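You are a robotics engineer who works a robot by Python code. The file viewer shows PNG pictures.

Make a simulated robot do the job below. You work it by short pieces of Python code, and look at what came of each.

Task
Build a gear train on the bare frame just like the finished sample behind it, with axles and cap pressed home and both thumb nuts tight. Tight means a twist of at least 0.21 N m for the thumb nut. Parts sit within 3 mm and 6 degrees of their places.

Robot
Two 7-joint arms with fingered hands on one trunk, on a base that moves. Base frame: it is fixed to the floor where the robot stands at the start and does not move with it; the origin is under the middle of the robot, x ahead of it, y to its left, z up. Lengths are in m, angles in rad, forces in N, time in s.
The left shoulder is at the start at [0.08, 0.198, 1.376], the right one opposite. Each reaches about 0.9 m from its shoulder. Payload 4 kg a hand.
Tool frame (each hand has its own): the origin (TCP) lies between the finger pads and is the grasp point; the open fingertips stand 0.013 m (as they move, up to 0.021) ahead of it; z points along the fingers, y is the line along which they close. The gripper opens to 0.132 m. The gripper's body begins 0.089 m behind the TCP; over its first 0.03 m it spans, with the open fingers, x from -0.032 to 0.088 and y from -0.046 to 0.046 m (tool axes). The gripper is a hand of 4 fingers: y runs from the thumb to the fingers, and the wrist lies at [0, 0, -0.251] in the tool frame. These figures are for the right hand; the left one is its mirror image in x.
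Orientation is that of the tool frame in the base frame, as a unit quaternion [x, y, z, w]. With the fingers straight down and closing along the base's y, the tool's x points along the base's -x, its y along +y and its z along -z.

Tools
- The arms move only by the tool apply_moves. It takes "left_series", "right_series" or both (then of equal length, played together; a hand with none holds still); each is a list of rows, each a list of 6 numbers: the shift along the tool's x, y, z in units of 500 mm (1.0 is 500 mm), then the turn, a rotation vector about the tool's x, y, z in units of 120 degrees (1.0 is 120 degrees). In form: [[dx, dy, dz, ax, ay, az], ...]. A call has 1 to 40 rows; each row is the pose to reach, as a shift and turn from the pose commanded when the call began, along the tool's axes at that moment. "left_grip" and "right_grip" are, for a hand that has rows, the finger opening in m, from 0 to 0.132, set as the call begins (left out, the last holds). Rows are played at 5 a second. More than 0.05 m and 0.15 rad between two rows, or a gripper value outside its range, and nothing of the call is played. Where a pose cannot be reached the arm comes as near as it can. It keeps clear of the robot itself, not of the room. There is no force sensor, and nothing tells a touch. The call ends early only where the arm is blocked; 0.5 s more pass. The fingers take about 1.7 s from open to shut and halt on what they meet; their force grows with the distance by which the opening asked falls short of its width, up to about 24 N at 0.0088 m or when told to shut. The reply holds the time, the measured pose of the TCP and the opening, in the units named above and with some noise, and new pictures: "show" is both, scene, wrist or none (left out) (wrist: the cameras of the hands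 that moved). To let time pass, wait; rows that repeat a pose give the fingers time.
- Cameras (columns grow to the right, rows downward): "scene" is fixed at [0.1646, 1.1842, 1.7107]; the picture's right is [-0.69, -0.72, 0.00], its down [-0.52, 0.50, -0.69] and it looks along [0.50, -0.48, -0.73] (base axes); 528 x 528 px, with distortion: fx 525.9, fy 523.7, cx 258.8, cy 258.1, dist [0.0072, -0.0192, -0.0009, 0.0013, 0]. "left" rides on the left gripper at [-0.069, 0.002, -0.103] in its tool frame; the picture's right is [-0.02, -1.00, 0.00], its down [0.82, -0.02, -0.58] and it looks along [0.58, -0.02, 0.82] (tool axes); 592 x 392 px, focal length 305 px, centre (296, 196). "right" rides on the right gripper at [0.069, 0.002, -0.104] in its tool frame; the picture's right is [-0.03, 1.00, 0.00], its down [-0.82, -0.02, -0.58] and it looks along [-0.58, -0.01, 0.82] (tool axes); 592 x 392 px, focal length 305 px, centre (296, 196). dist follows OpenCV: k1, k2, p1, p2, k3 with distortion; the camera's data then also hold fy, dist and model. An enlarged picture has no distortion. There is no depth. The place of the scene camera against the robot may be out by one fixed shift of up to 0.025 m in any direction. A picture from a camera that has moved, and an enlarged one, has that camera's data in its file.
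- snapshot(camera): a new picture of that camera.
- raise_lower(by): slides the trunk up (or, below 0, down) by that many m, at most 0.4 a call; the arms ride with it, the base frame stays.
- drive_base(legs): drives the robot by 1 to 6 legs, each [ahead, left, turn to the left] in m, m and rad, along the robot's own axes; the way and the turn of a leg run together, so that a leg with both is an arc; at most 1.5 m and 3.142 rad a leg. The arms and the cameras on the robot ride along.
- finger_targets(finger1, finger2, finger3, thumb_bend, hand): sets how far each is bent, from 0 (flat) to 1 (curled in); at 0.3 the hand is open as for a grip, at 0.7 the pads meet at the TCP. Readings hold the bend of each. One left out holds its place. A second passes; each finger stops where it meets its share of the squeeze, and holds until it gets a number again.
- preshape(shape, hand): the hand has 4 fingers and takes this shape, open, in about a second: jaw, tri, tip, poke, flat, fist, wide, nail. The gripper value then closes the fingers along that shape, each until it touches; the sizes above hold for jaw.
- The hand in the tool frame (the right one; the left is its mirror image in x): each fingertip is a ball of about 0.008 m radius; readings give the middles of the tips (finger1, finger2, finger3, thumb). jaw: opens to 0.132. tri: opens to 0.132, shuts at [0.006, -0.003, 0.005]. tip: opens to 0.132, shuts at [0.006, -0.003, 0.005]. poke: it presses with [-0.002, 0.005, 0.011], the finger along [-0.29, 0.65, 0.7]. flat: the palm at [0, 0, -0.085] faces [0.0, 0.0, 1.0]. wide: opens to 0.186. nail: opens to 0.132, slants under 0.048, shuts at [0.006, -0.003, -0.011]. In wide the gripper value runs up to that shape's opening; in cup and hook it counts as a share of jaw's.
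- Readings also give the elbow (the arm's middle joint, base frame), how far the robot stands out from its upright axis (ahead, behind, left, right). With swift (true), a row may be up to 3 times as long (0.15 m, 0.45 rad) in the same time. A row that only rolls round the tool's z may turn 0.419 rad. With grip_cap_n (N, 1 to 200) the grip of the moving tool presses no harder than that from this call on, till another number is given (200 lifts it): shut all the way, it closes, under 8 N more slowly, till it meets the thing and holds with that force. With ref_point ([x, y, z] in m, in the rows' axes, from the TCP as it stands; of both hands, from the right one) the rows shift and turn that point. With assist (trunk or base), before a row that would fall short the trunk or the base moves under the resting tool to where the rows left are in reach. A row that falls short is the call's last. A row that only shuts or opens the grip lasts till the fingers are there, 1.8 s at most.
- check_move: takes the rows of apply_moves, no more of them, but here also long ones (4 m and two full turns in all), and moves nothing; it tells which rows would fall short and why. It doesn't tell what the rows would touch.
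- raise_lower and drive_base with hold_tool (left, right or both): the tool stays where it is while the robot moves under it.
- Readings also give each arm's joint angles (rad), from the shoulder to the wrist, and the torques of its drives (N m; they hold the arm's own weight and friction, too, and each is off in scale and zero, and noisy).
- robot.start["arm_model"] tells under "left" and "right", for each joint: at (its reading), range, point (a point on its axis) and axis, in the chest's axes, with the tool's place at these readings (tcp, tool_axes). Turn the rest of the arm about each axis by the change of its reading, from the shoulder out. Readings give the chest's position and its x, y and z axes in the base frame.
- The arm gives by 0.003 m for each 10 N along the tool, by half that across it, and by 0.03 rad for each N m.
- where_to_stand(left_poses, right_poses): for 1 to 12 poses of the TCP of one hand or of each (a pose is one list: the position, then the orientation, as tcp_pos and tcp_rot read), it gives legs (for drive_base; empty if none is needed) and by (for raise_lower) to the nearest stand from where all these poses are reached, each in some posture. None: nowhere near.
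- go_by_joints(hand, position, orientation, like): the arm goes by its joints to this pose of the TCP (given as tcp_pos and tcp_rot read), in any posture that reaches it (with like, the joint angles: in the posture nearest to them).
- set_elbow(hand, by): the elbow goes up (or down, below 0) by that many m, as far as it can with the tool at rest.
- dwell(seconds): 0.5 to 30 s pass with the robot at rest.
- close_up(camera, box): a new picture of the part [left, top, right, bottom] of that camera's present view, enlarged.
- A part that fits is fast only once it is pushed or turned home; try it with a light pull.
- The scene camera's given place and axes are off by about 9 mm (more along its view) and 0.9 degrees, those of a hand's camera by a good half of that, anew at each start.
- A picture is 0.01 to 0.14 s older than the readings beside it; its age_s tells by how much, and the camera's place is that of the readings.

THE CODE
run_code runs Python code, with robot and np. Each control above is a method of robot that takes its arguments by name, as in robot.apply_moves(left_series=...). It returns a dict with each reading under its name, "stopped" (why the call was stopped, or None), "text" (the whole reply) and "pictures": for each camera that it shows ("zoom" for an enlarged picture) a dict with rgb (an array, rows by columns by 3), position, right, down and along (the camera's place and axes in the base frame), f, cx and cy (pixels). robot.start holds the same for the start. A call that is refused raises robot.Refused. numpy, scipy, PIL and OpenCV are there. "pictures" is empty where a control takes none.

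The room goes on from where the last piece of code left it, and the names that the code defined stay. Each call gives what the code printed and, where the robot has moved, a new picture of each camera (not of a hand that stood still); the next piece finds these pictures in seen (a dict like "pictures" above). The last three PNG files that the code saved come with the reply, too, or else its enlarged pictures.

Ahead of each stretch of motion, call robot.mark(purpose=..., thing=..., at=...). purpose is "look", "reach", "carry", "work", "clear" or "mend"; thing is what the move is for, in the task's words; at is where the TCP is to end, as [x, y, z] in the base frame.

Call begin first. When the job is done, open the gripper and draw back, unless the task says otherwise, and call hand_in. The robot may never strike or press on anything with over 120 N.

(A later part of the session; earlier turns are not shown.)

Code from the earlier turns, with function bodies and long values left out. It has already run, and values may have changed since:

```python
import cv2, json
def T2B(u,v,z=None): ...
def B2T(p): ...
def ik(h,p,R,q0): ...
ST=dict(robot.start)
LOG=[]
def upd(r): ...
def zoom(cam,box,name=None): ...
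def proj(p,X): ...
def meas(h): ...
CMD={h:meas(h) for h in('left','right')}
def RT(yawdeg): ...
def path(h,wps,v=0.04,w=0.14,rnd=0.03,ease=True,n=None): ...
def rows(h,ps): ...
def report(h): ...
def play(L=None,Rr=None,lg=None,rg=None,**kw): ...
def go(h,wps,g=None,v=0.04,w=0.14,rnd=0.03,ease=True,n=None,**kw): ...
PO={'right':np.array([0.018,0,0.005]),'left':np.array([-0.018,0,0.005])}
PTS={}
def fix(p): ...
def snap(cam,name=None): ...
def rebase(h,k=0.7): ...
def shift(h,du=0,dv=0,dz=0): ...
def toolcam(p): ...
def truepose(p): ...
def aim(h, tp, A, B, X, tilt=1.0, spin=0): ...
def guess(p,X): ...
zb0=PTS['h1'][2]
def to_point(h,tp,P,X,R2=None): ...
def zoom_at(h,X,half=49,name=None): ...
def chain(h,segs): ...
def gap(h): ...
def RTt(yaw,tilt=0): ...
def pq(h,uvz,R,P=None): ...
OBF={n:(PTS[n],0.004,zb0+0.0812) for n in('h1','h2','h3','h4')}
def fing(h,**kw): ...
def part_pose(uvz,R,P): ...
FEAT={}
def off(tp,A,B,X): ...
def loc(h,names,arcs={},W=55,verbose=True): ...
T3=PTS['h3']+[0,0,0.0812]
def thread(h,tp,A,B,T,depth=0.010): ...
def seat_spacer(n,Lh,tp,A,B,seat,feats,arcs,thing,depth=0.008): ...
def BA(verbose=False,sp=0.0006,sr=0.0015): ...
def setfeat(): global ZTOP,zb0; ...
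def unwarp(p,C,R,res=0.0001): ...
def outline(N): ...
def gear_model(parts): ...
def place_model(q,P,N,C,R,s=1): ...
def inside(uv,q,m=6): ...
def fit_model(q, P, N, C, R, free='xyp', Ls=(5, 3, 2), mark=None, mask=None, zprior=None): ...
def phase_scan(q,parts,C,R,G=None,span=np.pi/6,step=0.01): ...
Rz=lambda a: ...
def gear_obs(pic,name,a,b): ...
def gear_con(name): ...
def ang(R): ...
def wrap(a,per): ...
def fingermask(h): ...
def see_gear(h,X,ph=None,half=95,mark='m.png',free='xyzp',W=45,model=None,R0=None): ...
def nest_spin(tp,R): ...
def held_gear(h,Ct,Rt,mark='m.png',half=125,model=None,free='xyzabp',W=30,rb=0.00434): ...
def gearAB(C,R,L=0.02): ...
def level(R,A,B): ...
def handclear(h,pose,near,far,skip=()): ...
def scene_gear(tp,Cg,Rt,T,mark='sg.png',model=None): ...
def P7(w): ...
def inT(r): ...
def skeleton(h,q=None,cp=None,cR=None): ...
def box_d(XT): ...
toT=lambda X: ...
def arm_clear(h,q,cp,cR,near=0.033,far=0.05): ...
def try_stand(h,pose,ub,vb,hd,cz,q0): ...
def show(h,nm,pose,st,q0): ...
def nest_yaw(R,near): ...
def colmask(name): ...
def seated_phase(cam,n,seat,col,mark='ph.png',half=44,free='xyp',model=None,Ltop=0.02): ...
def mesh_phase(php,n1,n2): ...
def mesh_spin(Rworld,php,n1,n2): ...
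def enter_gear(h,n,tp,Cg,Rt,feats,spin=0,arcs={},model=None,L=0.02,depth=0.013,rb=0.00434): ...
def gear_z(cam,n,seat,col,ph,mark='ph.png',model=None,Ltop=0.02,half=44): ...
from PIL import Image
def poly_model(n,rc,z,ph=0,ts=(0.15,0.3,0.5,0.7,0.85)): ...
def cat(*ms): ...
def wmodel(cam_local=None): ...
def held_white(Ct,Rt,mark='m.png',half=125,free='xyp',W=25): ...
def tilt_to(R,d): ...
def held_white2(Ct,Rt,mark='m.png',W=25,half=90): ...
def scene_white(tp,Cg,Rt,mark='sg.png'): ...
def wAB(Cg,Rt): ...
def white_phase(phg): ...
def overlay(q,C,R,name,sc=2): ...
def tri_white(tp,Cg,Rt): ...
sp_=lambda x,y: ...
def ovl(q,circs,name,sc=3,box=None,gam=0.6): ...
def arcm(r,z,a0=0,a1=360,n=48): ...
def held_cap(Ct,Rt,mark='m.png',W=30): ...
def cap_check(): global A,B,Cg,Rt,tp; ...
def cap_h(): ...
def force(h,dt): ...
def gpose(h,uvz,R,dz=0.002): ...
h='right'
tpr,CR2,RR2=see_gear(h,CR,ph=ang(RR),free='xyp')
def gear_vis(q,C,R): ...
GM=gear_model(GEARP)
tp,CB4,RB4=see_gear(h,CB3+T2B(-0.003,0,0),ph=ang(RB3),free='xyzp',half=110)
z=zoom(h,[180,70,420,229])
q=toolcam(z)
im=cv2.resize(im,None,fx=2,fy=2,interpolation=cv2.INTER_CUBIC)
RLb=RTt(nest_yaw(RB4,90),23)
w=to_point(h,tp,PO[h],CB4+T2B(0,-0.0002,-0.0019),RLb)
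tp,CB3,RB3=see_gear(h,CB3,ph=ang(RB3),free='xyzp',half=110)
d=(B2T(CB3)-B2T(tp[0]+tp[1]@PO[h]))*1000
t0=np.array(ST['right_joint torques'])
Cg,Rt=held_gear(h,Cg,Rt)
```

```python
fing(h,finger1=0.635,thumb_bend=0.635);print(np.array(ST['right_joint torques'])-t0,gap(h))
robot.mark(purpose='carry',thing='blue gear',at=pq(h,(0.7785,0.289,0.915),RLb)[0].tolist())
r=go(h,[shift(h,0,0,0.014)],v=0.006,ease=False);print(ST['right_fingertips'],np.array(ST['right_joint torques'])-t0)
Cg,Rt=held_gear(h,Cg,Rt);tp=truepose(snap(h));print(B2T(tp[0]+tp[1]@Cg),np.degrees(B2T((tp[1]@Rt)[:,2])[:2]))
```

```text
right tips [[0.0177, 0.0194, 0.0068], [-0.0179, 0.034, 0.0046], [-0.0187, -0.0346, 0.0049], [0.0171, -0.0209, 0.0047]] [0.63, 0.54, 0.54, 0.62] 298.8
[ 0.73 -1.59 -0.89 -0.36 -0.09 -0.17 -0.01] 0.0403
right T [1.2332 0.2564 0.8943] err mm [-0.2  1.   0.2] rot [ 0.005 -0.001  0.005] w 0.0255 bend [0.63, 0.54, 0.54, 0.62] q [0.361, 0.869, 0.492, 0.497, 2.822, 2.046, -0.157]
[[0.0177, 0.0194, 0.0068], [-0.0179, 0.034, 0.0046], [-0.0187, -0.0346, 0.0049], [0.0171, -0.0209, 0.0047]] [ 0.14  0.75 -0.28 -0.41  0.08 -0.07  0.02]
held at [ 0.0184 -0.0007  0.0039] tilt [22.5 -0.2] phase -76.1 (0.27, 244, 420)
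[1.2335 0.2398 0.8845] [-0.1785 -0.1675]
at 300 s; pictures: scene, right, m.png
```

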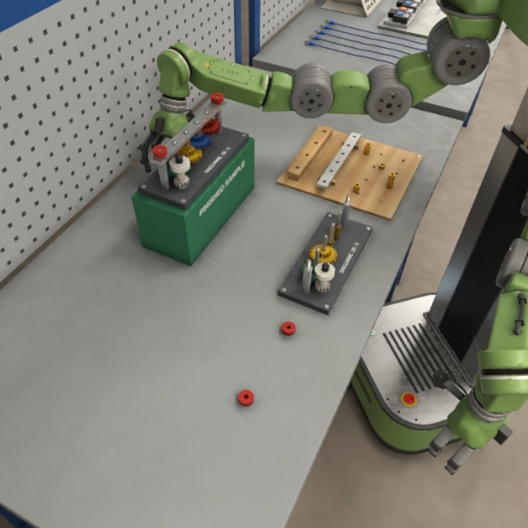

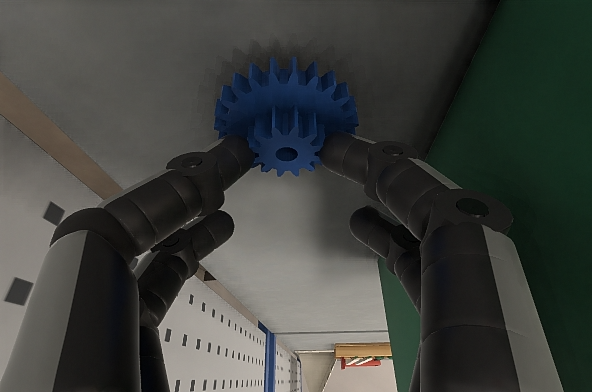

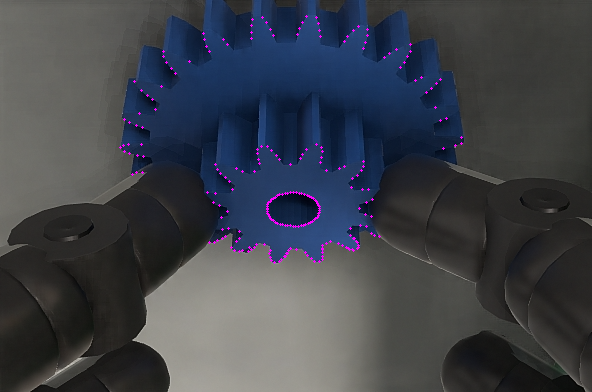

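```python
A,B=gearAB(Cg,Rt);Rb0=CMD[h][1]
r=go(h,[part_pose([1.236,0.15,0.875],Rb0,B),part_pose([1.225,0.075,0.885],Rb0,B)],v=0.03)
Cg,Rt=held_gear(h,Cg,Rt);A,B=gearAB(Cg,Rt);rebase(h,0.7)
R1=level(CMD[h][1],A,B);sp=mesh_spin(R1@Rt,np.radians(27.73),'h2','h3');print('spin',np.degrees(sp));R1=Rz(sp)@R1
h3=B2T(PTS['h3']);print(handclear(h,part_pose([h3[0],h3[1],zb0+0.0297],R1,B),0.03,0.034,skip=('h3','sp3')))
for up in (0.10,0.13,0.16):
    ps=path(h,[part_pose([1.0,0.05,0.985-up],R1,B),part_pose([0.86,0.17,0.98-up],R1,B),part_pose([h3[0],h3[1],0.975-up],R1,B),part_pose([h3[0],h3[1],0.955-up],R1,B),part_pose([h3[0],h3[1],0.897-up],R1,B)],rnd=0.04)
    print(up,len(ps),robot.check_move(right_series=rows(h,ps))['text'][:200].split('\n')[0])
```

```text
right T [1.2231 0.0908 0.9163] err mm [-1.8  0.4  0.5] rot [0.006 0.    0.005] w 0.0255 bend [0.63, 0.54, 0.54, 0.62] q [0.634, 0.529, 0.904, 0.579, 2.627, 2.443, -0.592]
held at [ 0.0184 -0.0008  0.004 ] tilt [22.7 -0.1] phase -76.1 (0.27, 228, 420)
spin -0.8981762951862633
(np.float64(17.9), 'studR')
0.1 18 right hand would fall short: row 8, 9, 10, 11, 12, 13, 14, 15, 16 (row 8: the arm would meet the robot's body; short by 0.028 m and 0.0 rad; another posture of the arm reaches the last pose; with assi
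0.13 18 every row is in reach
0.16 18 every row is in reach
at 302 s; pictures: scene, right, m.png
```

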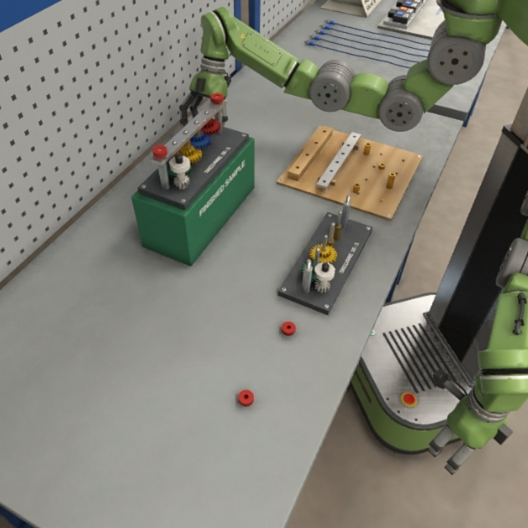

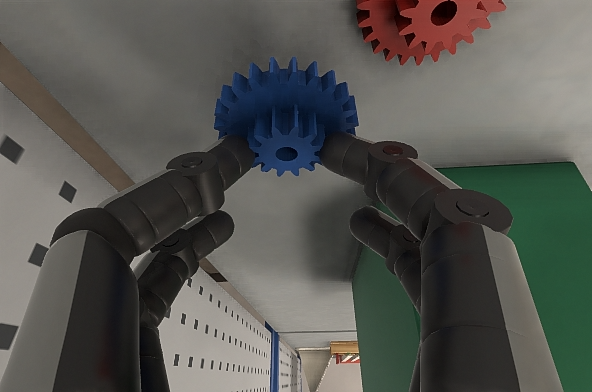

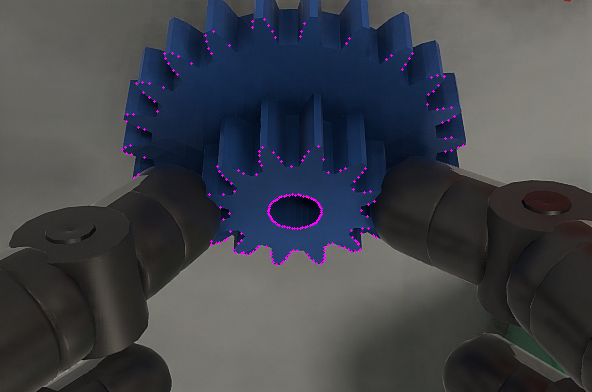

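```python
R_old=CMD[h][1]
r=upd(robot.raise_lower(by=0.17));print(r['stopped'],ST['chest position'])
for hh in('left','right'):
    CMD[hh]=(CMD[hh][0]+[0,0,0.17],CMD[hh][1]);rebase(hh,0.6)
report(h)
ps=path(h,[part_pose([1.0,0.05,1.0],R1,B),part_pose([0.87,0.175,0.98],R1,B),part_pose([h3[0],h3[1],0.975],R1,B),part_pose([h3[0],h3[1],0.9555],R1,B)],rnd=0.04,v=0.035)
t=robot.check_move(right_series=rows(h,ps))['text'];print(len(ps),t[:200].split('\n')[0])
print([tuple(B2T(p+R@B).round(3).tolist()) for p,R in ps[-7:]])
if t.startswith('every'):
    r=play(Rr=ps)
    if r['stopped']:CMD[h]=meas(h)
    Cg,Rt=held_gear(h,Cg,Rt);A,B=gearAB(Cg,Rt)
    p=snap(h)
    for n in('top1','top2','top4','studL','studLt','studR','studRt'):print(n,guess(p,FEAT[n][0]).round())
```

```text
None [0.4592, 0.1512, 1.3506]
right T [1.2247 0.0904 1.0845] err mm [-0.2 -0.  -1.1] rot [-0.    -0.     0.002] w 0.0255 bend [0.63, 0.54, 0.54, 0.62] q [0.634, 0.534, 0.918, 0.555, 2.628, 2.438, -0.59]
19 every row is in reach
[(0.875, 0.172, 0.981), (0.853, 0.197, 0.979), (0.832, 0.222, 0.978), (0.811, 0.248, 0.977), (0.791, 0.274, 0.975), (0.779, 0.289, 0.965), (0.779, 0.289, 0.956)]
STOPPED stopped in row 12 (right hand): the arm was blocked (arm near the robot's body); the commanded pose is now the measured one time: 307.2
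left_tcp_pos: [0.2054, 0.6747, 0.9816]
left_tcp_rot: [0.052, 0.999, -0.001, 0.0]
left_grip_width: 0.0503
left_shape: jaw
left_bend: [0.55, 0.54, 0.54, 0.55]
left_fingertips: [[-0.0179, 0.0325, 0.0046], [0.0176, 0.0337, 0.0045], [0.0175, -0.0347, 0.0053], [-0.0184, -0.0325, 0.0051]]
left_joint angles: [0.749, -0.496, 1.567, 0.874, 1.018, -2.543, 0.618]
left_joint torques: [-0.42, 8.14, 
right T [0.9388 0.1256 1.0219] err mm [ 160.3 -178.7   35.5] rot [-0.008 -0.011 -0.004] w 0.0254 bend [0.63, 0.54, 0.54, 0.62] q [0.337, -0.73, 1.321, 1.602, 2.471, 2.571, -0.354]
held at [ 0.0187 -0.0007  0.0043] tilt [22.7 -0.4] phase -76.3 (0.27, 233, 420)
top1 [446. 245.]
top2 [459. 230.]
top4 [493. 189.]
studL [437. 266.]
studLt [437. 267.]
studR [528. 165.]
studRt [529. 167.]
at 307 s; pictures: scene, right, left, m.png
```

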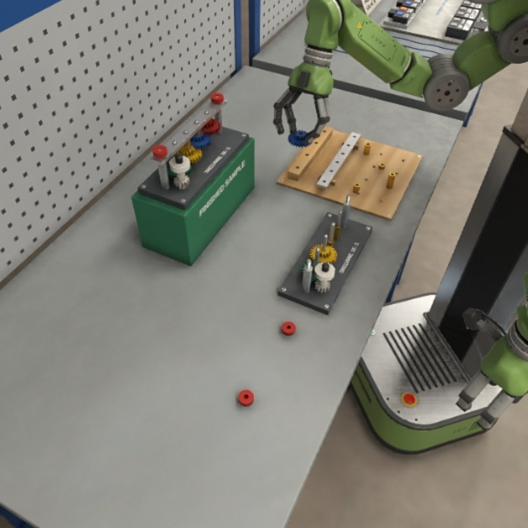

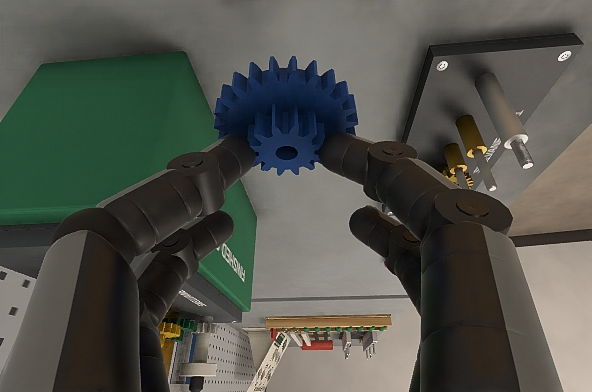

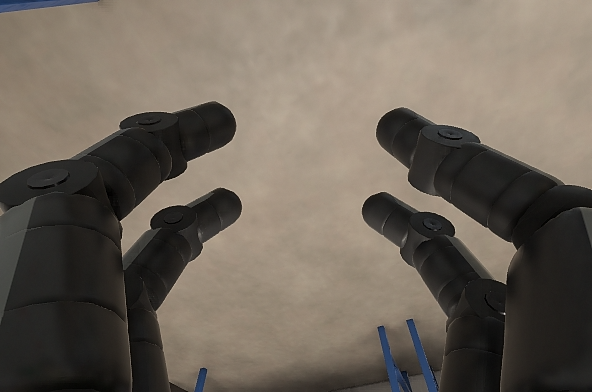

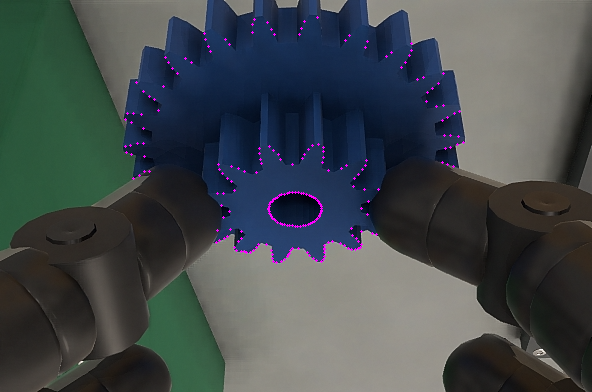

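```python
rebase(h,0.5)
ps=path(h,[part_pose([0.94,0.21,0.985],R1,B),part_pose([0.885,0.295,0.978],R1,B),part_pose([h3[0],h3[1],0.975],R1,B),part_pose([h3[0],h3[1],0.9555],R1,B)],rnd=0.04,v=0.028)
def sim(h,ps,near=0.021,far=0.034,every=1):
    q=np.array(ST[h+'_joint angles']);cp=np.array(ST['chest position']);cR=np.array(ST['chest axes']).T
    for i,(p_,R2) in enumerate(ps):
        q,e=ik(h,cR.T@(p_-cp),cR.T@R2,q)
        if i%every==0:print(B2T(p_).round(3),round(e,3),q.round(2),min(arm_clear(h,q,cp,cR,near,far).values()))
sim(h,ps)
t=robot.check_move(right_series=rows(h,ps))['text'];print(len(ps),t[:200].split('\n')[0])
```

```text
[0.939 0.136 1.021] 0.0 [ 0.3  -0.69  1.29  1.59  2.48  2.55 -0.31] 49
[0.939 0.156 1.02 ] 0.0 [ 0.24 -0.63  1.26  1.57  2.48  2.53 -0.24] 47
[0.94  0.182 1.019] 0.0 [ 0.17 -0.56  1.22  1.54  2.49  2.49 -0.15] 45
[0.938 0.207 1.017] 0.0 [ 0.11 -0.48  1.18  1.5   2.5   2.46 -0.07] 46
[0.932 0.232 1.016] 0.0 [ 0.04 -0.42  1.14  1.48  2.51  2.42  0.01] 50
[0.921 0.255 1.014] 0.0 [-0.03 -0.38  1.11  1.47  2.51  2.39  0.09] 59
[0.907 0.277 1.012] 0.0 [-0.1  -0.34  1.08  1.46  2.51  2.36  0.17] 71
[0.89  0.296 1.01 ] 0.0 [-0.17 -0.32  1.06  1.45  2.5   2.33  0.25] 86
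[0.867 0.307 1.009] 0.0 [-0.24 -0.32  1.04  1.47  2.49  2.31  0.31] 108
[0.841 0.308 1.008] 0.0 [-0.31 -0.36  1.04  1.52  2.46  2.31  0.37] 132
[0.816 0.307 1.007] 0.0 [-0.38 -0.4   1.04  1.57  2.44  2.31  0.43] 157
[0.79  0.305 1.005] 0.0 [-0.45 -0.44  1.03  1.62  2.42  2.3   0.49] 181
[0.779 0.305 0.994] 0.0 [-0.48 -0.45  1.    1.64  2.43  2.26  0.55] 190
[0.779 0.305 0.987] 0.0 [-0.48 -0.45  0.98  1.65  2.45  2.23  0.56] 189
14 every row is in reach
at 307 s; pictures: scene
```

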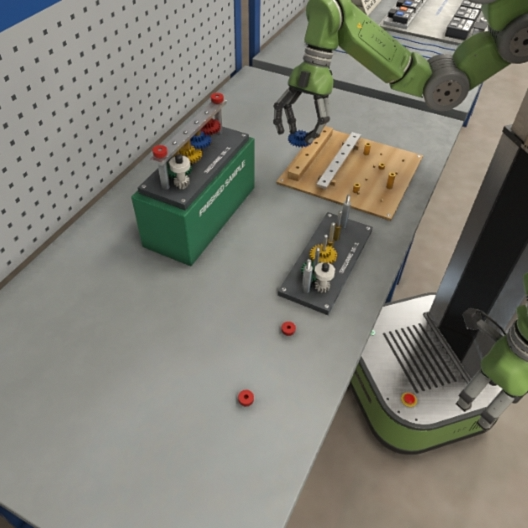

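```python
r=play(Rr=ps)
if r['stopped']:CMD[h]=meas(h)
Cg,Rt=held_gear(h,Cg,Rt);A,B=gearAB(Cg,Rt)
p=snap(h)
for n in('top1','top2','top4','studL','studLt','studR','studRt'):print(n,guess(p,FEAT[n][0]).round())
```

```text
right T [0.7799 0.3063 0.9876] err mm [1.4 1.8 0.8] rot [ 0.001 -0.     0.001] w 0.025 bend [0.63, 0.54, 0.54, 0.62] q [-0.475, -0.435, 0.949, 1.677, 2.438, 2.251, 0.545]
held at [ 0.0187 -0.0008  0.0046] tilt [22.8 -0.6] phase -76.4 (0.26, 250, 420)
top1 [302. 196.]
top2 [297. 158.]
top4 [276.  -0.]
studL [306. 238.]
studLt [306. 240.]
studR [ 236. -253.]
studRt [ 235. -253.]
at 310 s; pictures: scene, right, m.png
```

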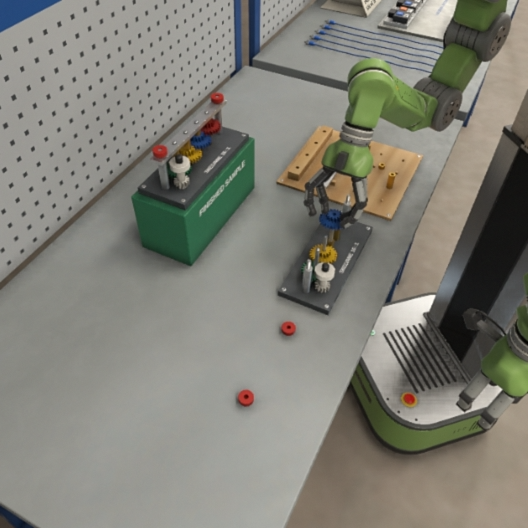

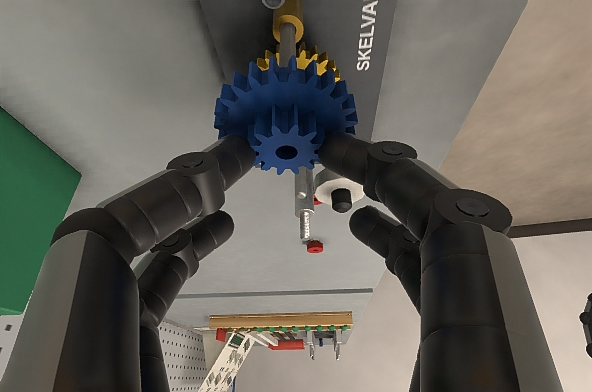

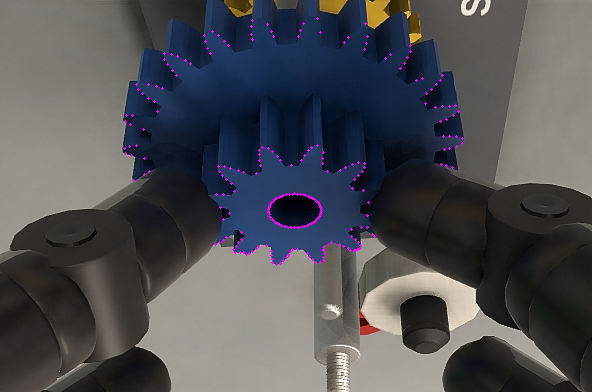

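```python
ARC={'top4':[(20,160)],'studLt':[(10,170)],'top1':[(10,170)]}
tp=loc(h,['top4','studLt','top1'],arcs=ARC);T3=PTS['h3']+[0,0,0.0812];off(tp,A,B,T3)
scene_gear(tp,Cg,Rt,T3)
print('spin',np.degrees(mesh_spin(tp[1]@Rt,np.radians(27.73),'h2','h3')))
```

```text
top4 r 3.97 res 0.009 
numpy/_core/fromnumeric.py:3860: RuntimeWarning: Mean of empty slice.
  return _methods._mean(a, axis=axis, dtype=dtype,
numpy/_core/_methods.py:144: RuntimeWarning: invalid value encountered in scalar divide
  ret = ret.dtype.type(ret / rcount)
Traceback (most recent call last):
  File "code212", line 2, in <module>
    tp=loc(h,['top4','studLt','top1'],arcs=ARC);T3=PTS['h3']+[0,0,0.0812];off(tp,A,B,T3)
  File "code87", line 7, in loc
    uv=coarse(z,C,r,arcs.get(n),W,sg);o=fit_circ(z,uv,C[2],r,arcs.get(n),sign=sg,Ls=(5,3),show=im)
                                        ~~~~~~~~^^^^^^^^^^^^^^^^^^^^^^^^^^^^^^^^^^^^^^^^^^^^^^^^^^
  File "code25", line 13, in fit_circ
    W=np.array([onz(q,*k,z) for k in e])[:,:2]
      ~~~~~~~~~~~~~~~~~~~~~~~~~~~~~~~~~~^^^^^^
IndexError: too many indices for array: array is 1-dimensional, but 2 were indexed
at 310 s; pictures: 1080_zoom.png, 1082_zoom.png
```

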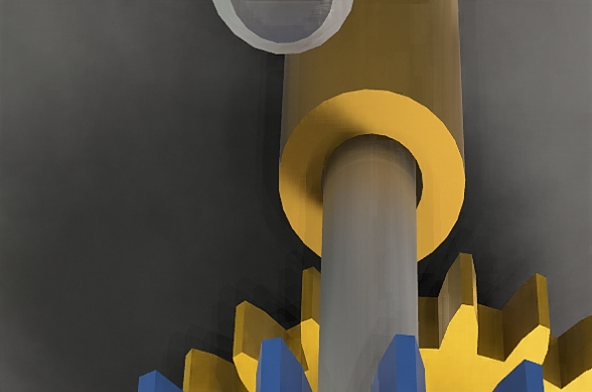

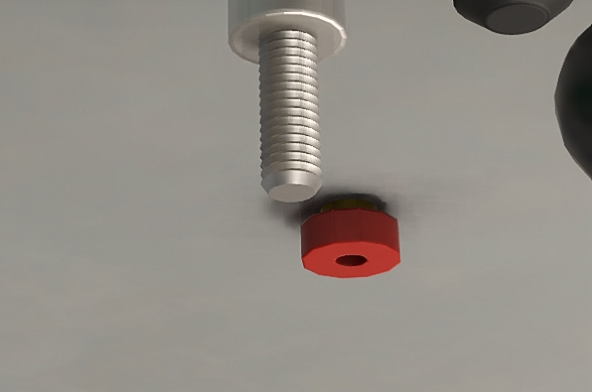

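```python
T3=PTS['h3']+[0,0,0.0812]
try: tp=loc(h,['top4','studLt'],arcs={'top4':[(20,160)]},W=30)
except Exception as e: print(e);tp=loc(h,['top4'],arcs={'top4':[(20,160)]})
off(tp,A,B,T3)
scene_gear(tp,Cg,Rt,T3)
print('spin',np.degrees(mesh_spin(tp[1]@Rt,np.radians(27.73),'h2','h3')))
```

```text
top4 r 3.97 res 0.011 
studLt r 2.98 res 0.018 
(array([-0.9,  1. , -0.1, -0.2,  0.1, -0.9]), array([ 0.1,  0.1, -0.2, -0.1]))
B-X [0.5 1.8 7.6] A-X [ 0.3  1.9 27.6]
scene says shift mm [-0.2  0.   0. ] (0.26, 271, 420)
spin -0.08093126085715306
at 310 s; pictures: loc.png, sg.png
```

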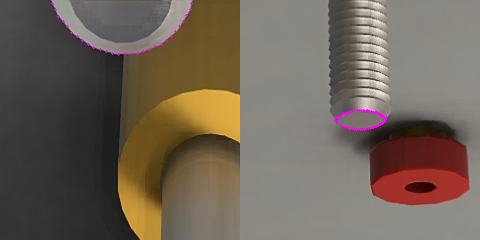

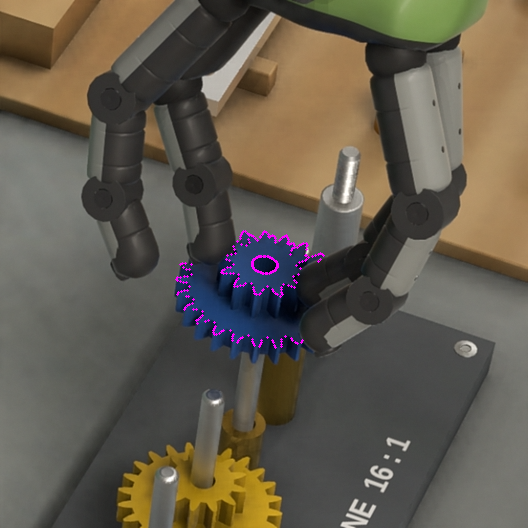

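```python
def gear_world(Cg,Rt,feats=None,arcs={}):
    tp=truepose(snap(h))
    if feats:
        try: tp=loc(h,feats,arcs=arcs,W=30,verbose=False)
        except Exception as e: print('loc failed')
    C=tp[0]+tp[1]@Cg;R=tp[1]@Rt;z=zoom_at('scene',C,44);q=fix(z)
    C2,R2,s,e=fit_model(q,*GM,C,R,'xy',Ls=(5,3,2),mark='sg.png',mask=fingermask('x'));d=C2-C;print('scene shift',(B2T(d)*1000).round(1),e)
    return tp,d
r=go(h,[aim(h,tp,A,B,T3+[0,0,0.0025],tilt=0.7)],v=0.003,ease=False)
Cg,Rt=held_gear(h,Cg,Rt);A,B=gearAB(Cg,Rt)
tp,d=gear_world(Cg,Rt,['top4','studLt'],{'top4':[(30,150)]});off(tp,A,B,T3)
```

```text
right T [0.78   0.3032 0.9812] err mm [ 1.7  0.7 -0.6] rot [-0.     0.003  0.005] w 0.025 bend [0.63, 0.54, 0.54, 0.62] q [-0.463, -0.44, 0.93, 1.689, 2.466, 2.234, 0.552]
held at [ 0.0187 -0.0008  0.0047] tilt [22.7 -0.6] phase -76.3 (0.28, 255, 420)
(array([-0.3,  0.4, -0. , -0.1, -0. , -0. ]), array([ 0.,  0., -0., -0.]))
scene shift [-0.2 -0.2  0. ] (0.25, 272, 420)
B-X [ 0.1 -0.8  2.1] A-X [ 0.1 -0.8 22.1]
at 312 s; pictures: scene, right, m.png, loc.png, sg.png
```

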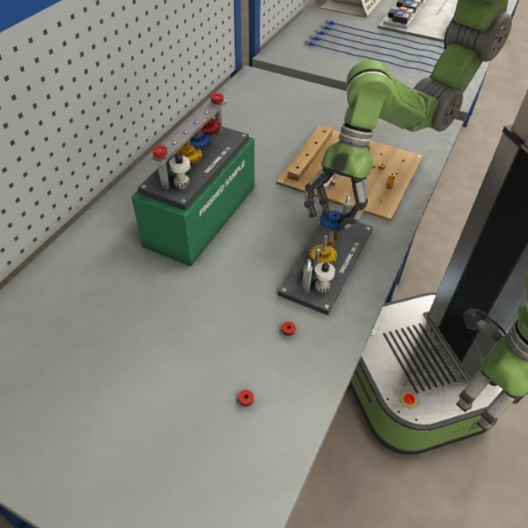

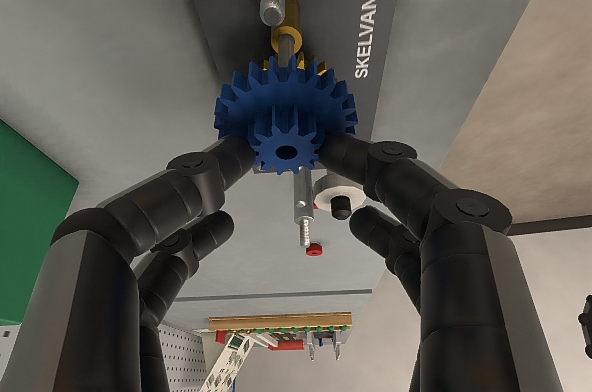

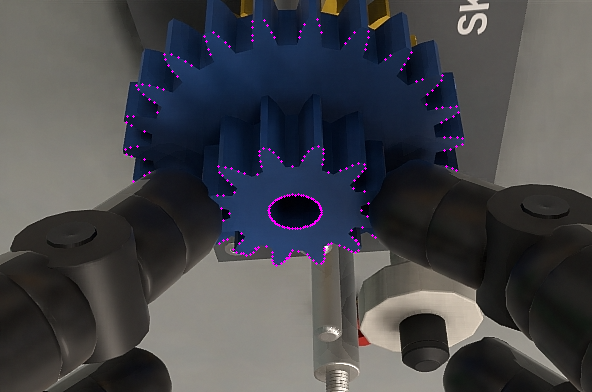

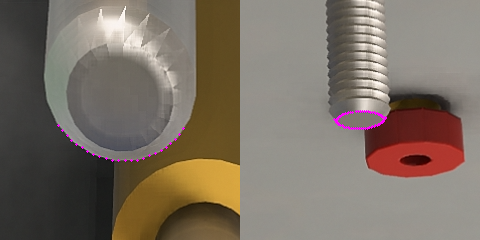

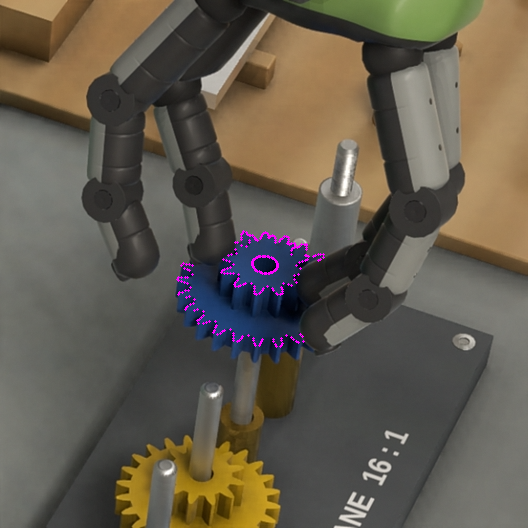

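```python
t0=np.array(ST[h+'_joint torques'])
ps=chain(h,[([aim(h,tp,A,B,T3+[0,0,0.001],tilt=0.5)],dict(v=0.003,ease=False)),([aim(h,tp,A,B,T3+[0,0,-0.014],tilt=0.5)],dict(v=0.004,ease=False))])
r=play(Rr=ps);print(force(h,np.array(ST[h+'_joint torques'])-t0))
Cg,Rt=held_gear(h,Cg,Rt);A,B=gearAB(Cg,Rt)
tp,d=gear_world(Cg,Rt,['top4','studLt'],{'top4':[(10,170)]});off(tp,A,B,T3)
print('spin',np.degrees(mesh_spin(tp[1]@Rt,np.radians(27.73),'h2','h3')))
```

```text
right T [0.7782 0.303  0.9656] err mm [ 0.  -0.4 -0.1] rot [ 0.005 -0.002  0.   ] w 0.0249 bend [0.63, 0.54, 0.54, 0.62] q [-0.469, -0.436, 0.88, 1.696, 2.499, 2.164, 0.593]
(array([-0.1, -1.3,  0.4]), array([ 0.  ,  0.02,  0.12, -0.16, -0.07,  0.13, -0.05]))
held at [ 0.0187 -0.0008  0.0048] tilt [22.8 -0.6] phase -76.4 (0.28, 272, 420)
studLt r 3.53 res 0.199 DROPPED
(array([-0.7,  0.4,  0.3, -0. ,  0. , -0.1]), array([0., 0.]))
scene shift [-0.4  1.4  0. ] (0.26, 281, 420)
B-X [  0.2  -0.5 -12.9] A-X [ 0.1 -0.6  7.1]
spin -0.054552402985169314
at 313 s; pictures: scene, right, m.png, loc.png, sg.png
```

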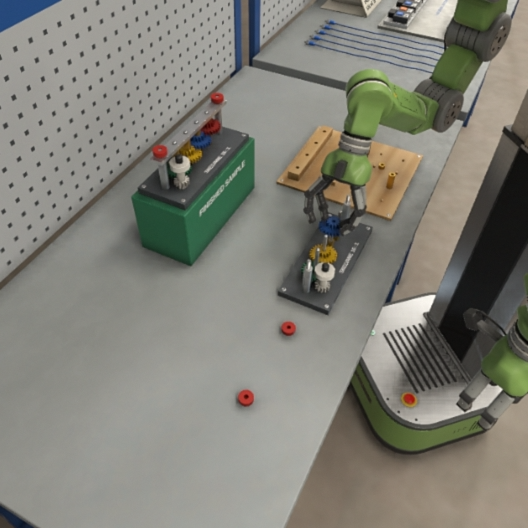

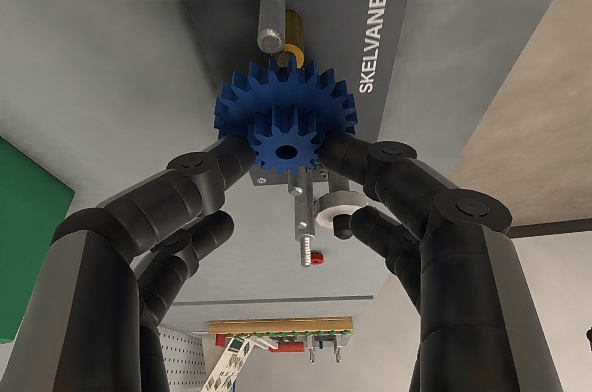

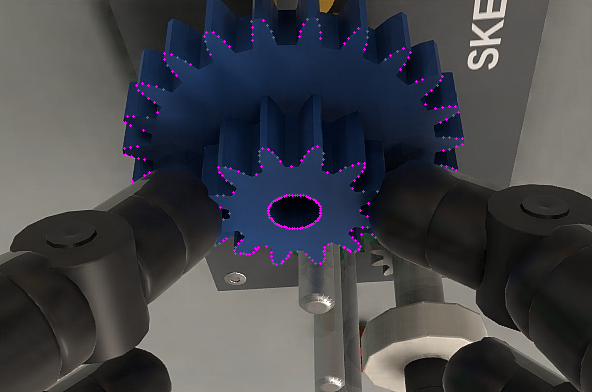

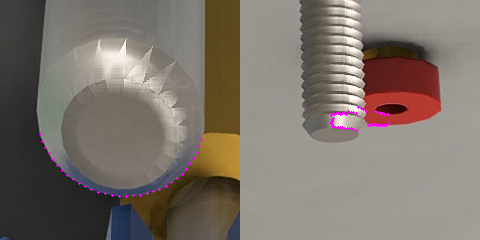

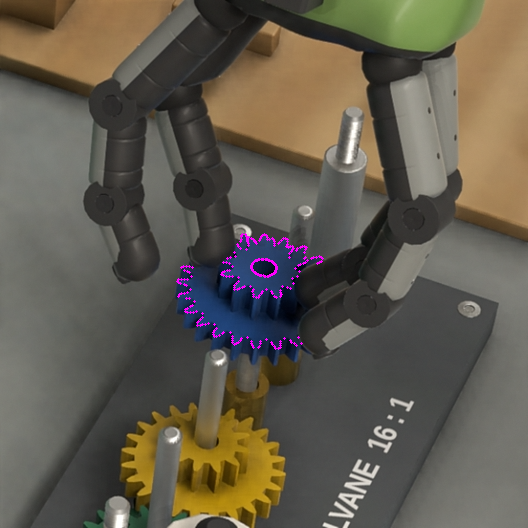

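```python
t0=np.array(ST[h+'_joint torques'])
tp2=(tp[0]+T2B(-0.0001,0.0005,-0.0008),tp[1])
w=aim(h,tp2,A,B,PTS['h3']+[0,0,0.0302],tilt=0.0)
ps=chain(h,[([(w[0]+[0,0,0.012],w[1])],dict(v=0.008,ease=False)),([w],dict(v=0.003,ease=False))])
r=play(Rr=ps);print(force(h,np.array(ST[h+'_joint torques'])-t0))
Cg,Rt=held_gear(h,Cg,Rt);A,B=gearAB(Cg,Rt)
PHB=gear_z('scene','h3',0.0297,'blue',mesh_phase(np.radians(27.73),'h2','h3')+np.pi/24)
```

```text
right T [0.7785 0.3027 0.9289] err mm [ 0.4 -0.6  0.5] rot [ 0.005 -0.002  0.   ] w 0.0248 bend [0.63, 0.54, 0.54, 0.62] q [-0.471, -0.429, 0.777, 1.696, 2.58, 2.018, 0.668]
(array([-1.9, -4. ,  2. ]), array([ 0.39,  0.29,  0.2 , -0.48,  0.19,  0.72,  0.04]))
held at [ 0.0187 -0.0009  0.0048] tilt [22.4 -0.5] phase -76.3 (0.47, 193, 420)
blue bottom at 30.37 phase 114.69 (1.18, 108, 420)
at 316 s; pictures: scene, right, m.png, ph.png
```

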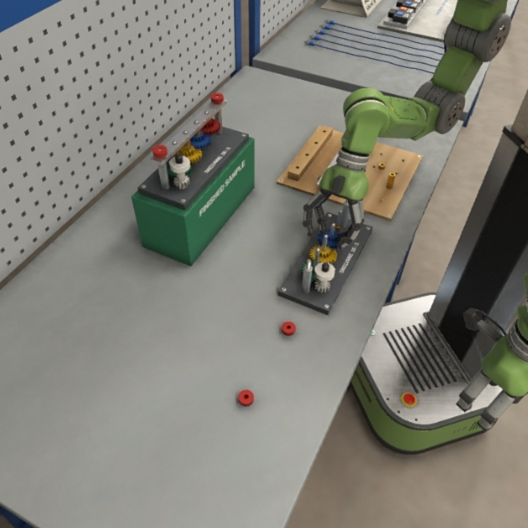

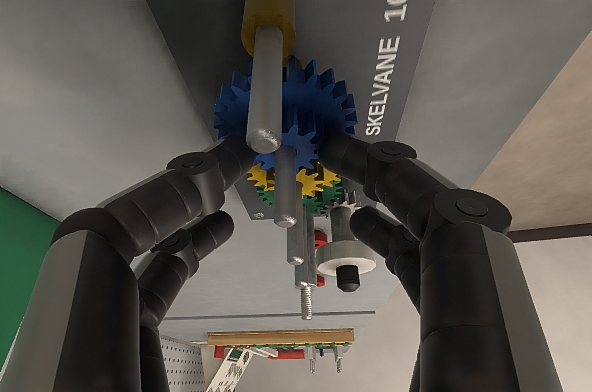

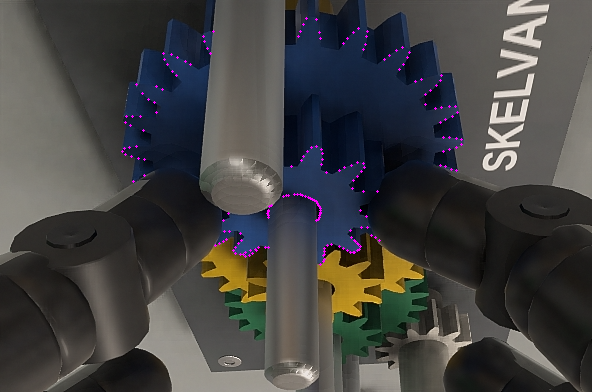

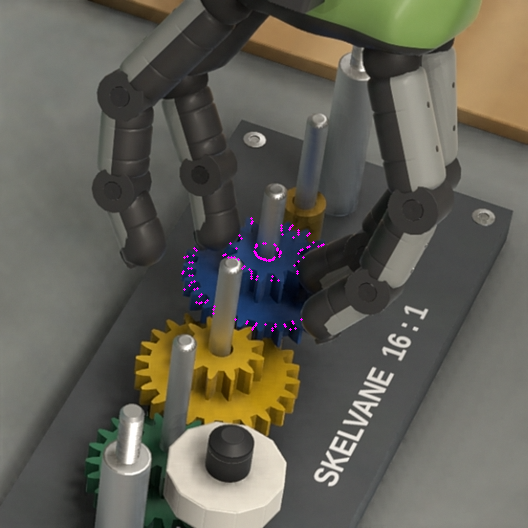

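```python
tp=truepose(snap(h));ph=ang(tp[1]@Rt);print(np.degrees(ph),B2T(tp[0]+tp[1]@B)[2]-zb0)
PHB=gear_z('scene','h3',0.0297,'blue',ph)
```

```text
1.189094545063678 0.02966678378139309
blue bottom at 30.23 phase 0.87 (0.67, 183, 420)
at 316 s; pictures: ph.png
```

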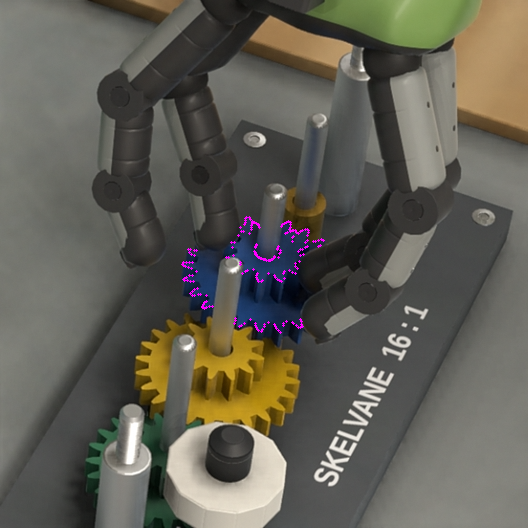

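```python
robot.mark(purpose='clear',thing='blue gear',at=shift(h,0,0,0.06)[0].tolist())
fing(h,finger1=0.56,thumb_bend=0.56)
PHB=gear_z('scene','h3',0.0297,'blue',PHB)
OBF['blue']=(PTS['h3'].copy(),0.0293,zb0+0.0387);OBF['bluep']=(PTS['h3'].copy(),0.0157,zb0+0.0497)
cr=B2T(CR2);ywr=nest_yaw(RR2,95);print(ywr)
ps=path(h,[shift(h,0,0,0.065),pq(h,(0.885,0.275,0.99),RTt(92,12)),pq(h,(0.94,0.17,0.99),RTt(95,5)),pq(h,(0.985,0.06,0.98),RT(98)),pq(h,(1.15,0.044,0.925),RT(ywr)),pq(h,(cr[0],cr[1],0.895),RT(ywr))],rnd=0.04)
sim(h,ps,0.031,0.034)
t=robot.check_move(right_series=rows(h,ps))['text'];print(len(ps),t[:200].split('\n')[0]);print(min(handclear(h,p,0.031,0.034) for p in ps[1:]))
```

```text
right tips [[0.0178, 0.0299, 0.0049], [-0.0179, 0.034, 0.0046], [-0.0187, -0.0346, 0.0049], [0.0172, -0.0318, 0.0052]] [0.56, 0.54, 0.54, 0.55] 316.5
blue bottom at 28.75 phase 2.17 (0.26, 273, 420)
100.35350592415017
[0.778 0.303 0.944] 0.0 [-0.47 -0.42  0.82  1.69  2.55  2.08  0.64] 186
[0.78  0.303 0.975] 0.0 [-0.47 -0.43  0.91  1.68  2.48  2.2   0.57] 186
[0.81  0.3   0.995] 0.0 [-0.38 -0.4   1.04  1.55  2.39  2.37  0.37] 158
[0.849 0.295 0.997] 0.0 [-0.3  -0.33  1.12  1.37  2.32  2.46  0.18] 120
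[0.884 0.28  0.998] 0.0 [-0.22 -0.3   1.21  1.21  2.25  2.54  0.  ] 87
[0.906 0.249 0.998] 0.0 [-0.14 -0.35  1.3   1.15  2.2   2.59 -0.14] 65
[0.924 0.215 0.997] 0.0 [-0.06 -0.43  1.4   1.1   2.15  2.62 -0.27] 48
[0.941 0.18  0.995] 0.0 [ 0.02 -0.5   1.48  1.06  2.11  2.64 -0.39] 32
[0.956 0.144 0.992] 0.0 [ 0.11 -0.57  1.54  1.05  2.1   2.63 -0.5 ] 19
[0.97  0.109 0.988] 0.0 [ 0.19 -0.62  1.58  1.04  2.09  2.62 -0.6 ] 21
[0.996 0.081 0.98 ] 0.0 [ 0.28 -0.58  1.57  0.98  2.09  2.58 -0.68] 42
[1.031 0.073 0.969] 0.0 [ 0.34 -0.43  1.47  0.89  2.14  2.52 -0.71] 49
[1.068 0.069 0.956] 0.0 [ 0.39 -0.26  1.35  0.81  2.2   2.44 -0.71] 52
[1.104 0.066 0.944] 0.0 [ 0.43 -0.08  1.21  0.73  2.26  2.36 -0.69] 55
[1.14  0.063 0.929] 0.0 [ 0.46  0.09  1.05  0.65  2.33  2.26 -0.67] 56
[1.158 0.061 0.91 ] 0.0 [ 0.47  0.19  0.93  0.62  2.39  2.16 -0.62] 51
[1.164 0.061 0.9  ] 0.0 [ 0.47  0.22  0.88  0.61  2.41  2.12 -0.6 ] 50
17 every row is in reach
(np.float64(22.2), 'h3')
at 317 s; pictures: scene, right, ph.png
```

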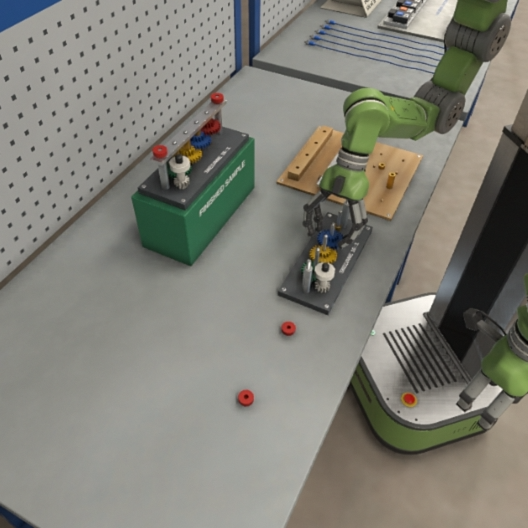

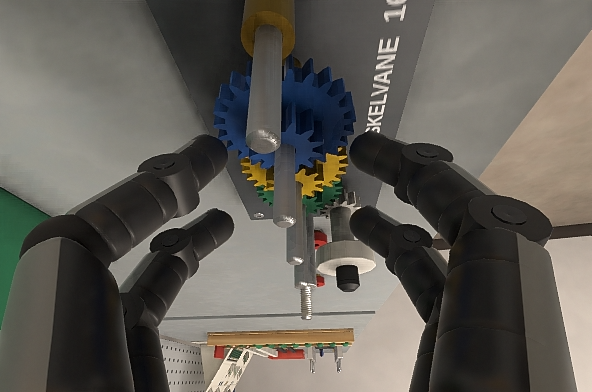

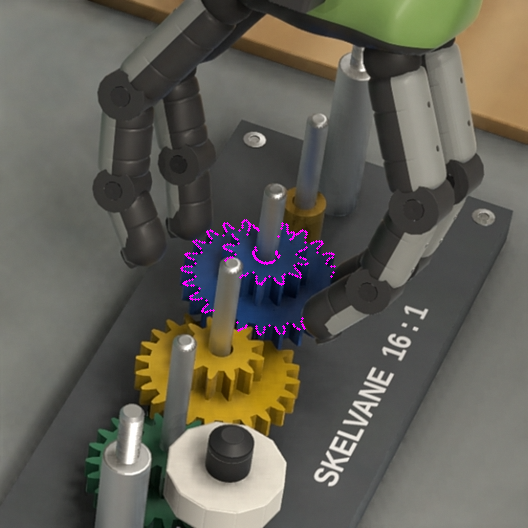

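```python
robot.mark(purpose='reach',thing='red gear',at=pq(h,(cr[0],cr[1],0.869),RT(ywr))[0].tolist())
r=play(Rr=ps)
if r['stopped']:CMD[h]=meas(h)
else:
    tp,CR3,RR3=see_gear(h,CR2,ph=ang(RR2),free='xyzp',half=100)
    print('gear top rel pinch (T)',(B2T(CR3)-B2T(tp[0]+tp[1]@PO[h]))*1000,np.degrees(nest_spin(tp,RR3)))
    PHB=seated_phase('scene','h3',0.0287,'blue')
```

```text
right T [1.1644 0.0601 0.8998] err mm [ 0.7 -1.  -0.2] rot [0.002 0.003 0.001] w 0.0476 bend [0.56, 0.54, 0.54, 0.55] q [0.483, 0.23, 0.81, 0.684, 2.405, 2.142, -0.621]
gear [1.1683 0.0449 0.8703] phase 14.7 tilt [0. 0.] (0.3, 363, 420) in tool [0.0152 0.0008 0.0304]
gear top rel pinch (T) [ -1.335    2.6865 -25.3985] 0.13735770180734957
blue phase 2.18 off [-0.1 -0.1  0. ] (0.26, 334, 420)
at 320 s; pictures: scene, right, m.png, ph.png
```

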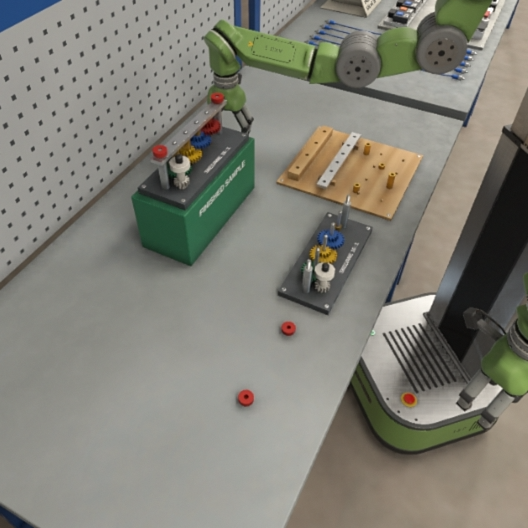

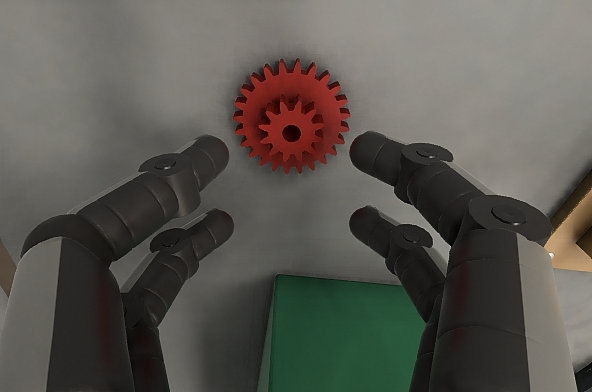

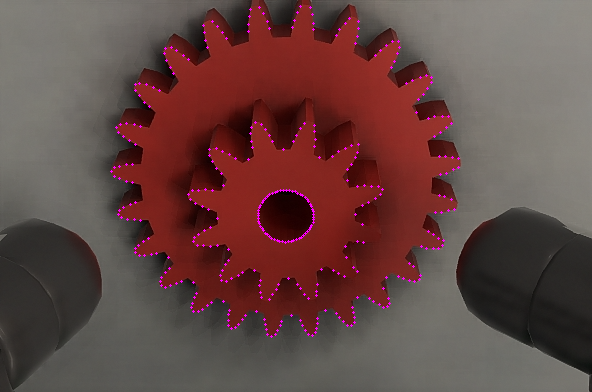

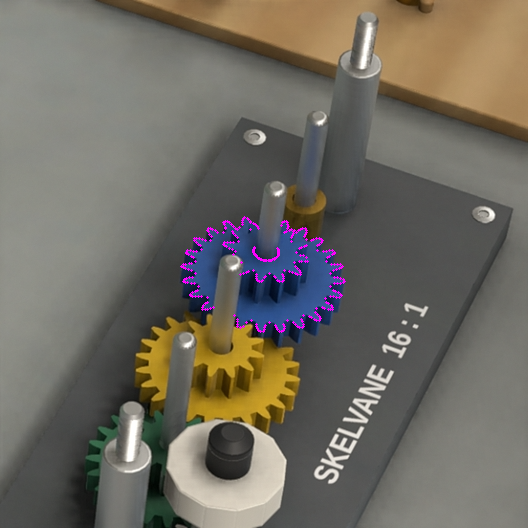

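```python
w=to_point(h,tp,PO[h],CR3+T2B(0,0,-0.0015),RT(nest_yaw(RR3,95)))
r=go(h,[w],v=0.009)
tp,CR3,RR3=see_gear(h,CR3,ph=ang(RR3),free='xyzp',half=120)
print('gear top rel pinch (T)',(B2T(CR3)-B2T(tp[0]+tp[1]@PO[h]))*1000,np.degrees(nest_spin(tp,RR3)))
```

```text
right T [1.1629 0.0626 0.8744] err mm [ 0.5 -1.2  1.4] rot [ 0.006  0.001 -0.004] w 0.0476 bend [0.56, 0.54, 0.54, 0.55] q [0.476, 0.251, 0.728, 0.689, 2.457, 2.049, -0.56]
gear [1.1676 0.0449 0.8706] phase 14.7 tilt [0. 0.] (0.27, 350, 420) in tool [0.019  0.0009 0.0036]
gear top rel pinch (T) [-0.7155 -1.1832  1.421 ] 0.09831977210082905
at 322 s; pictures: scene, right, m.png
```

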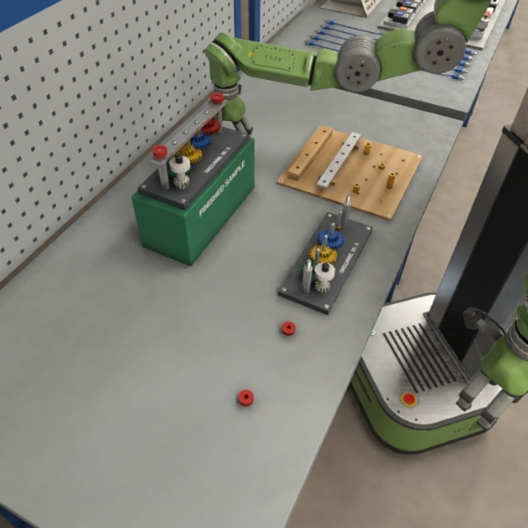

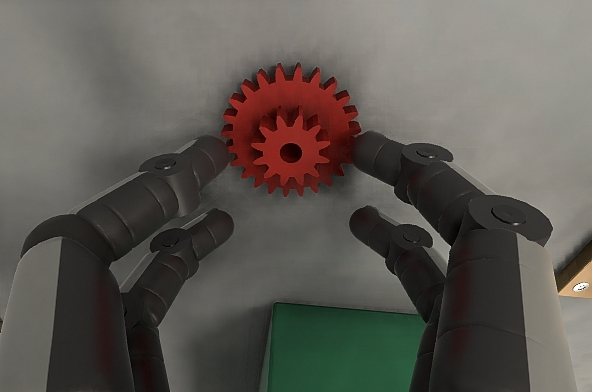

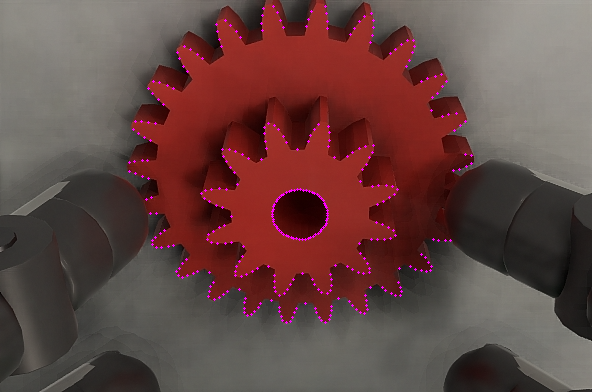

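```python
t0=np.array(ST['right_joint torques'])
fing(h,finger1=0.612,thumb_bend=0.627)
fing(h,finger1=0.635,thumb_bend=0.635);print(np.array(ST['right_joint torques'])-t0,gap(h))
Cg=tp[1].T@(CR3-tp[0]);Rt=tp[1].T@RR3
if gap(h)<0.0425:
    robot.mark(purpose='carry',thing='red gear',at=pq(h,(0.779,0.248,0.925),RT(90))[0].tolist())
    r=go(h,[shift(h,0,0,0.014)],v=0.006,ease=False);print(ST['right_fingertips'])
Cg,Rt=held_gear(h,Cg,Rt);tp=truepose(snap(h));print(B2T(tp[0]+tp[1]@Cg),np.degrees(B2T((tp[1]@Rt)[:,2])[:2]))
```

```text
right tips [[0.0183, 0.023, 0.0049], [-0.0179, 0.034, 0.0046], [-0.0187, -0.0346, 0.0049], [0.0178, -0.0212, 0.0054]] [0.61, 0.54, 0.54, 0.61] 323.7
right tips [[0.0188, 0.0196, 0.0071], [-0.0179, 0.034, 0.0046], [-0.0187, -0.0346, 0.0049], [0.0184, -0.0191, 0.0061]] [0.62, 0.54, 0.54, 0.64] 324.8
[-0.47  0.18 -1.6  -0.93  0.13 -0.09  0.03] 0.0387
right T [1.1631 0.0634 0.8873] err mm [ 0.7 -0.4  0.3] rot [-0.001  0.    -0.002] w 0.0255 bend [0.62, 0.54, 0.54, 0.64] q [0.469, 0.232, 0.773, 0.696, 2.419, 2.1, -0.585]
[[0.0178, 0.021, 0.0059], [-0.0179, 0.034, 0.0046], [-0.0187, -0.0346, 0.0049], [0.0184, -0.0191, 0.0061]]
held at [0.0186 0.0005 0.005 ] tilt [0.  1.2] phase -75.1 (0.29, 297, 420)
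[1.1664 0.0444 0.8838] [0.8025 0.4858]
at 326 s; pictures: scene, right, m.png
```

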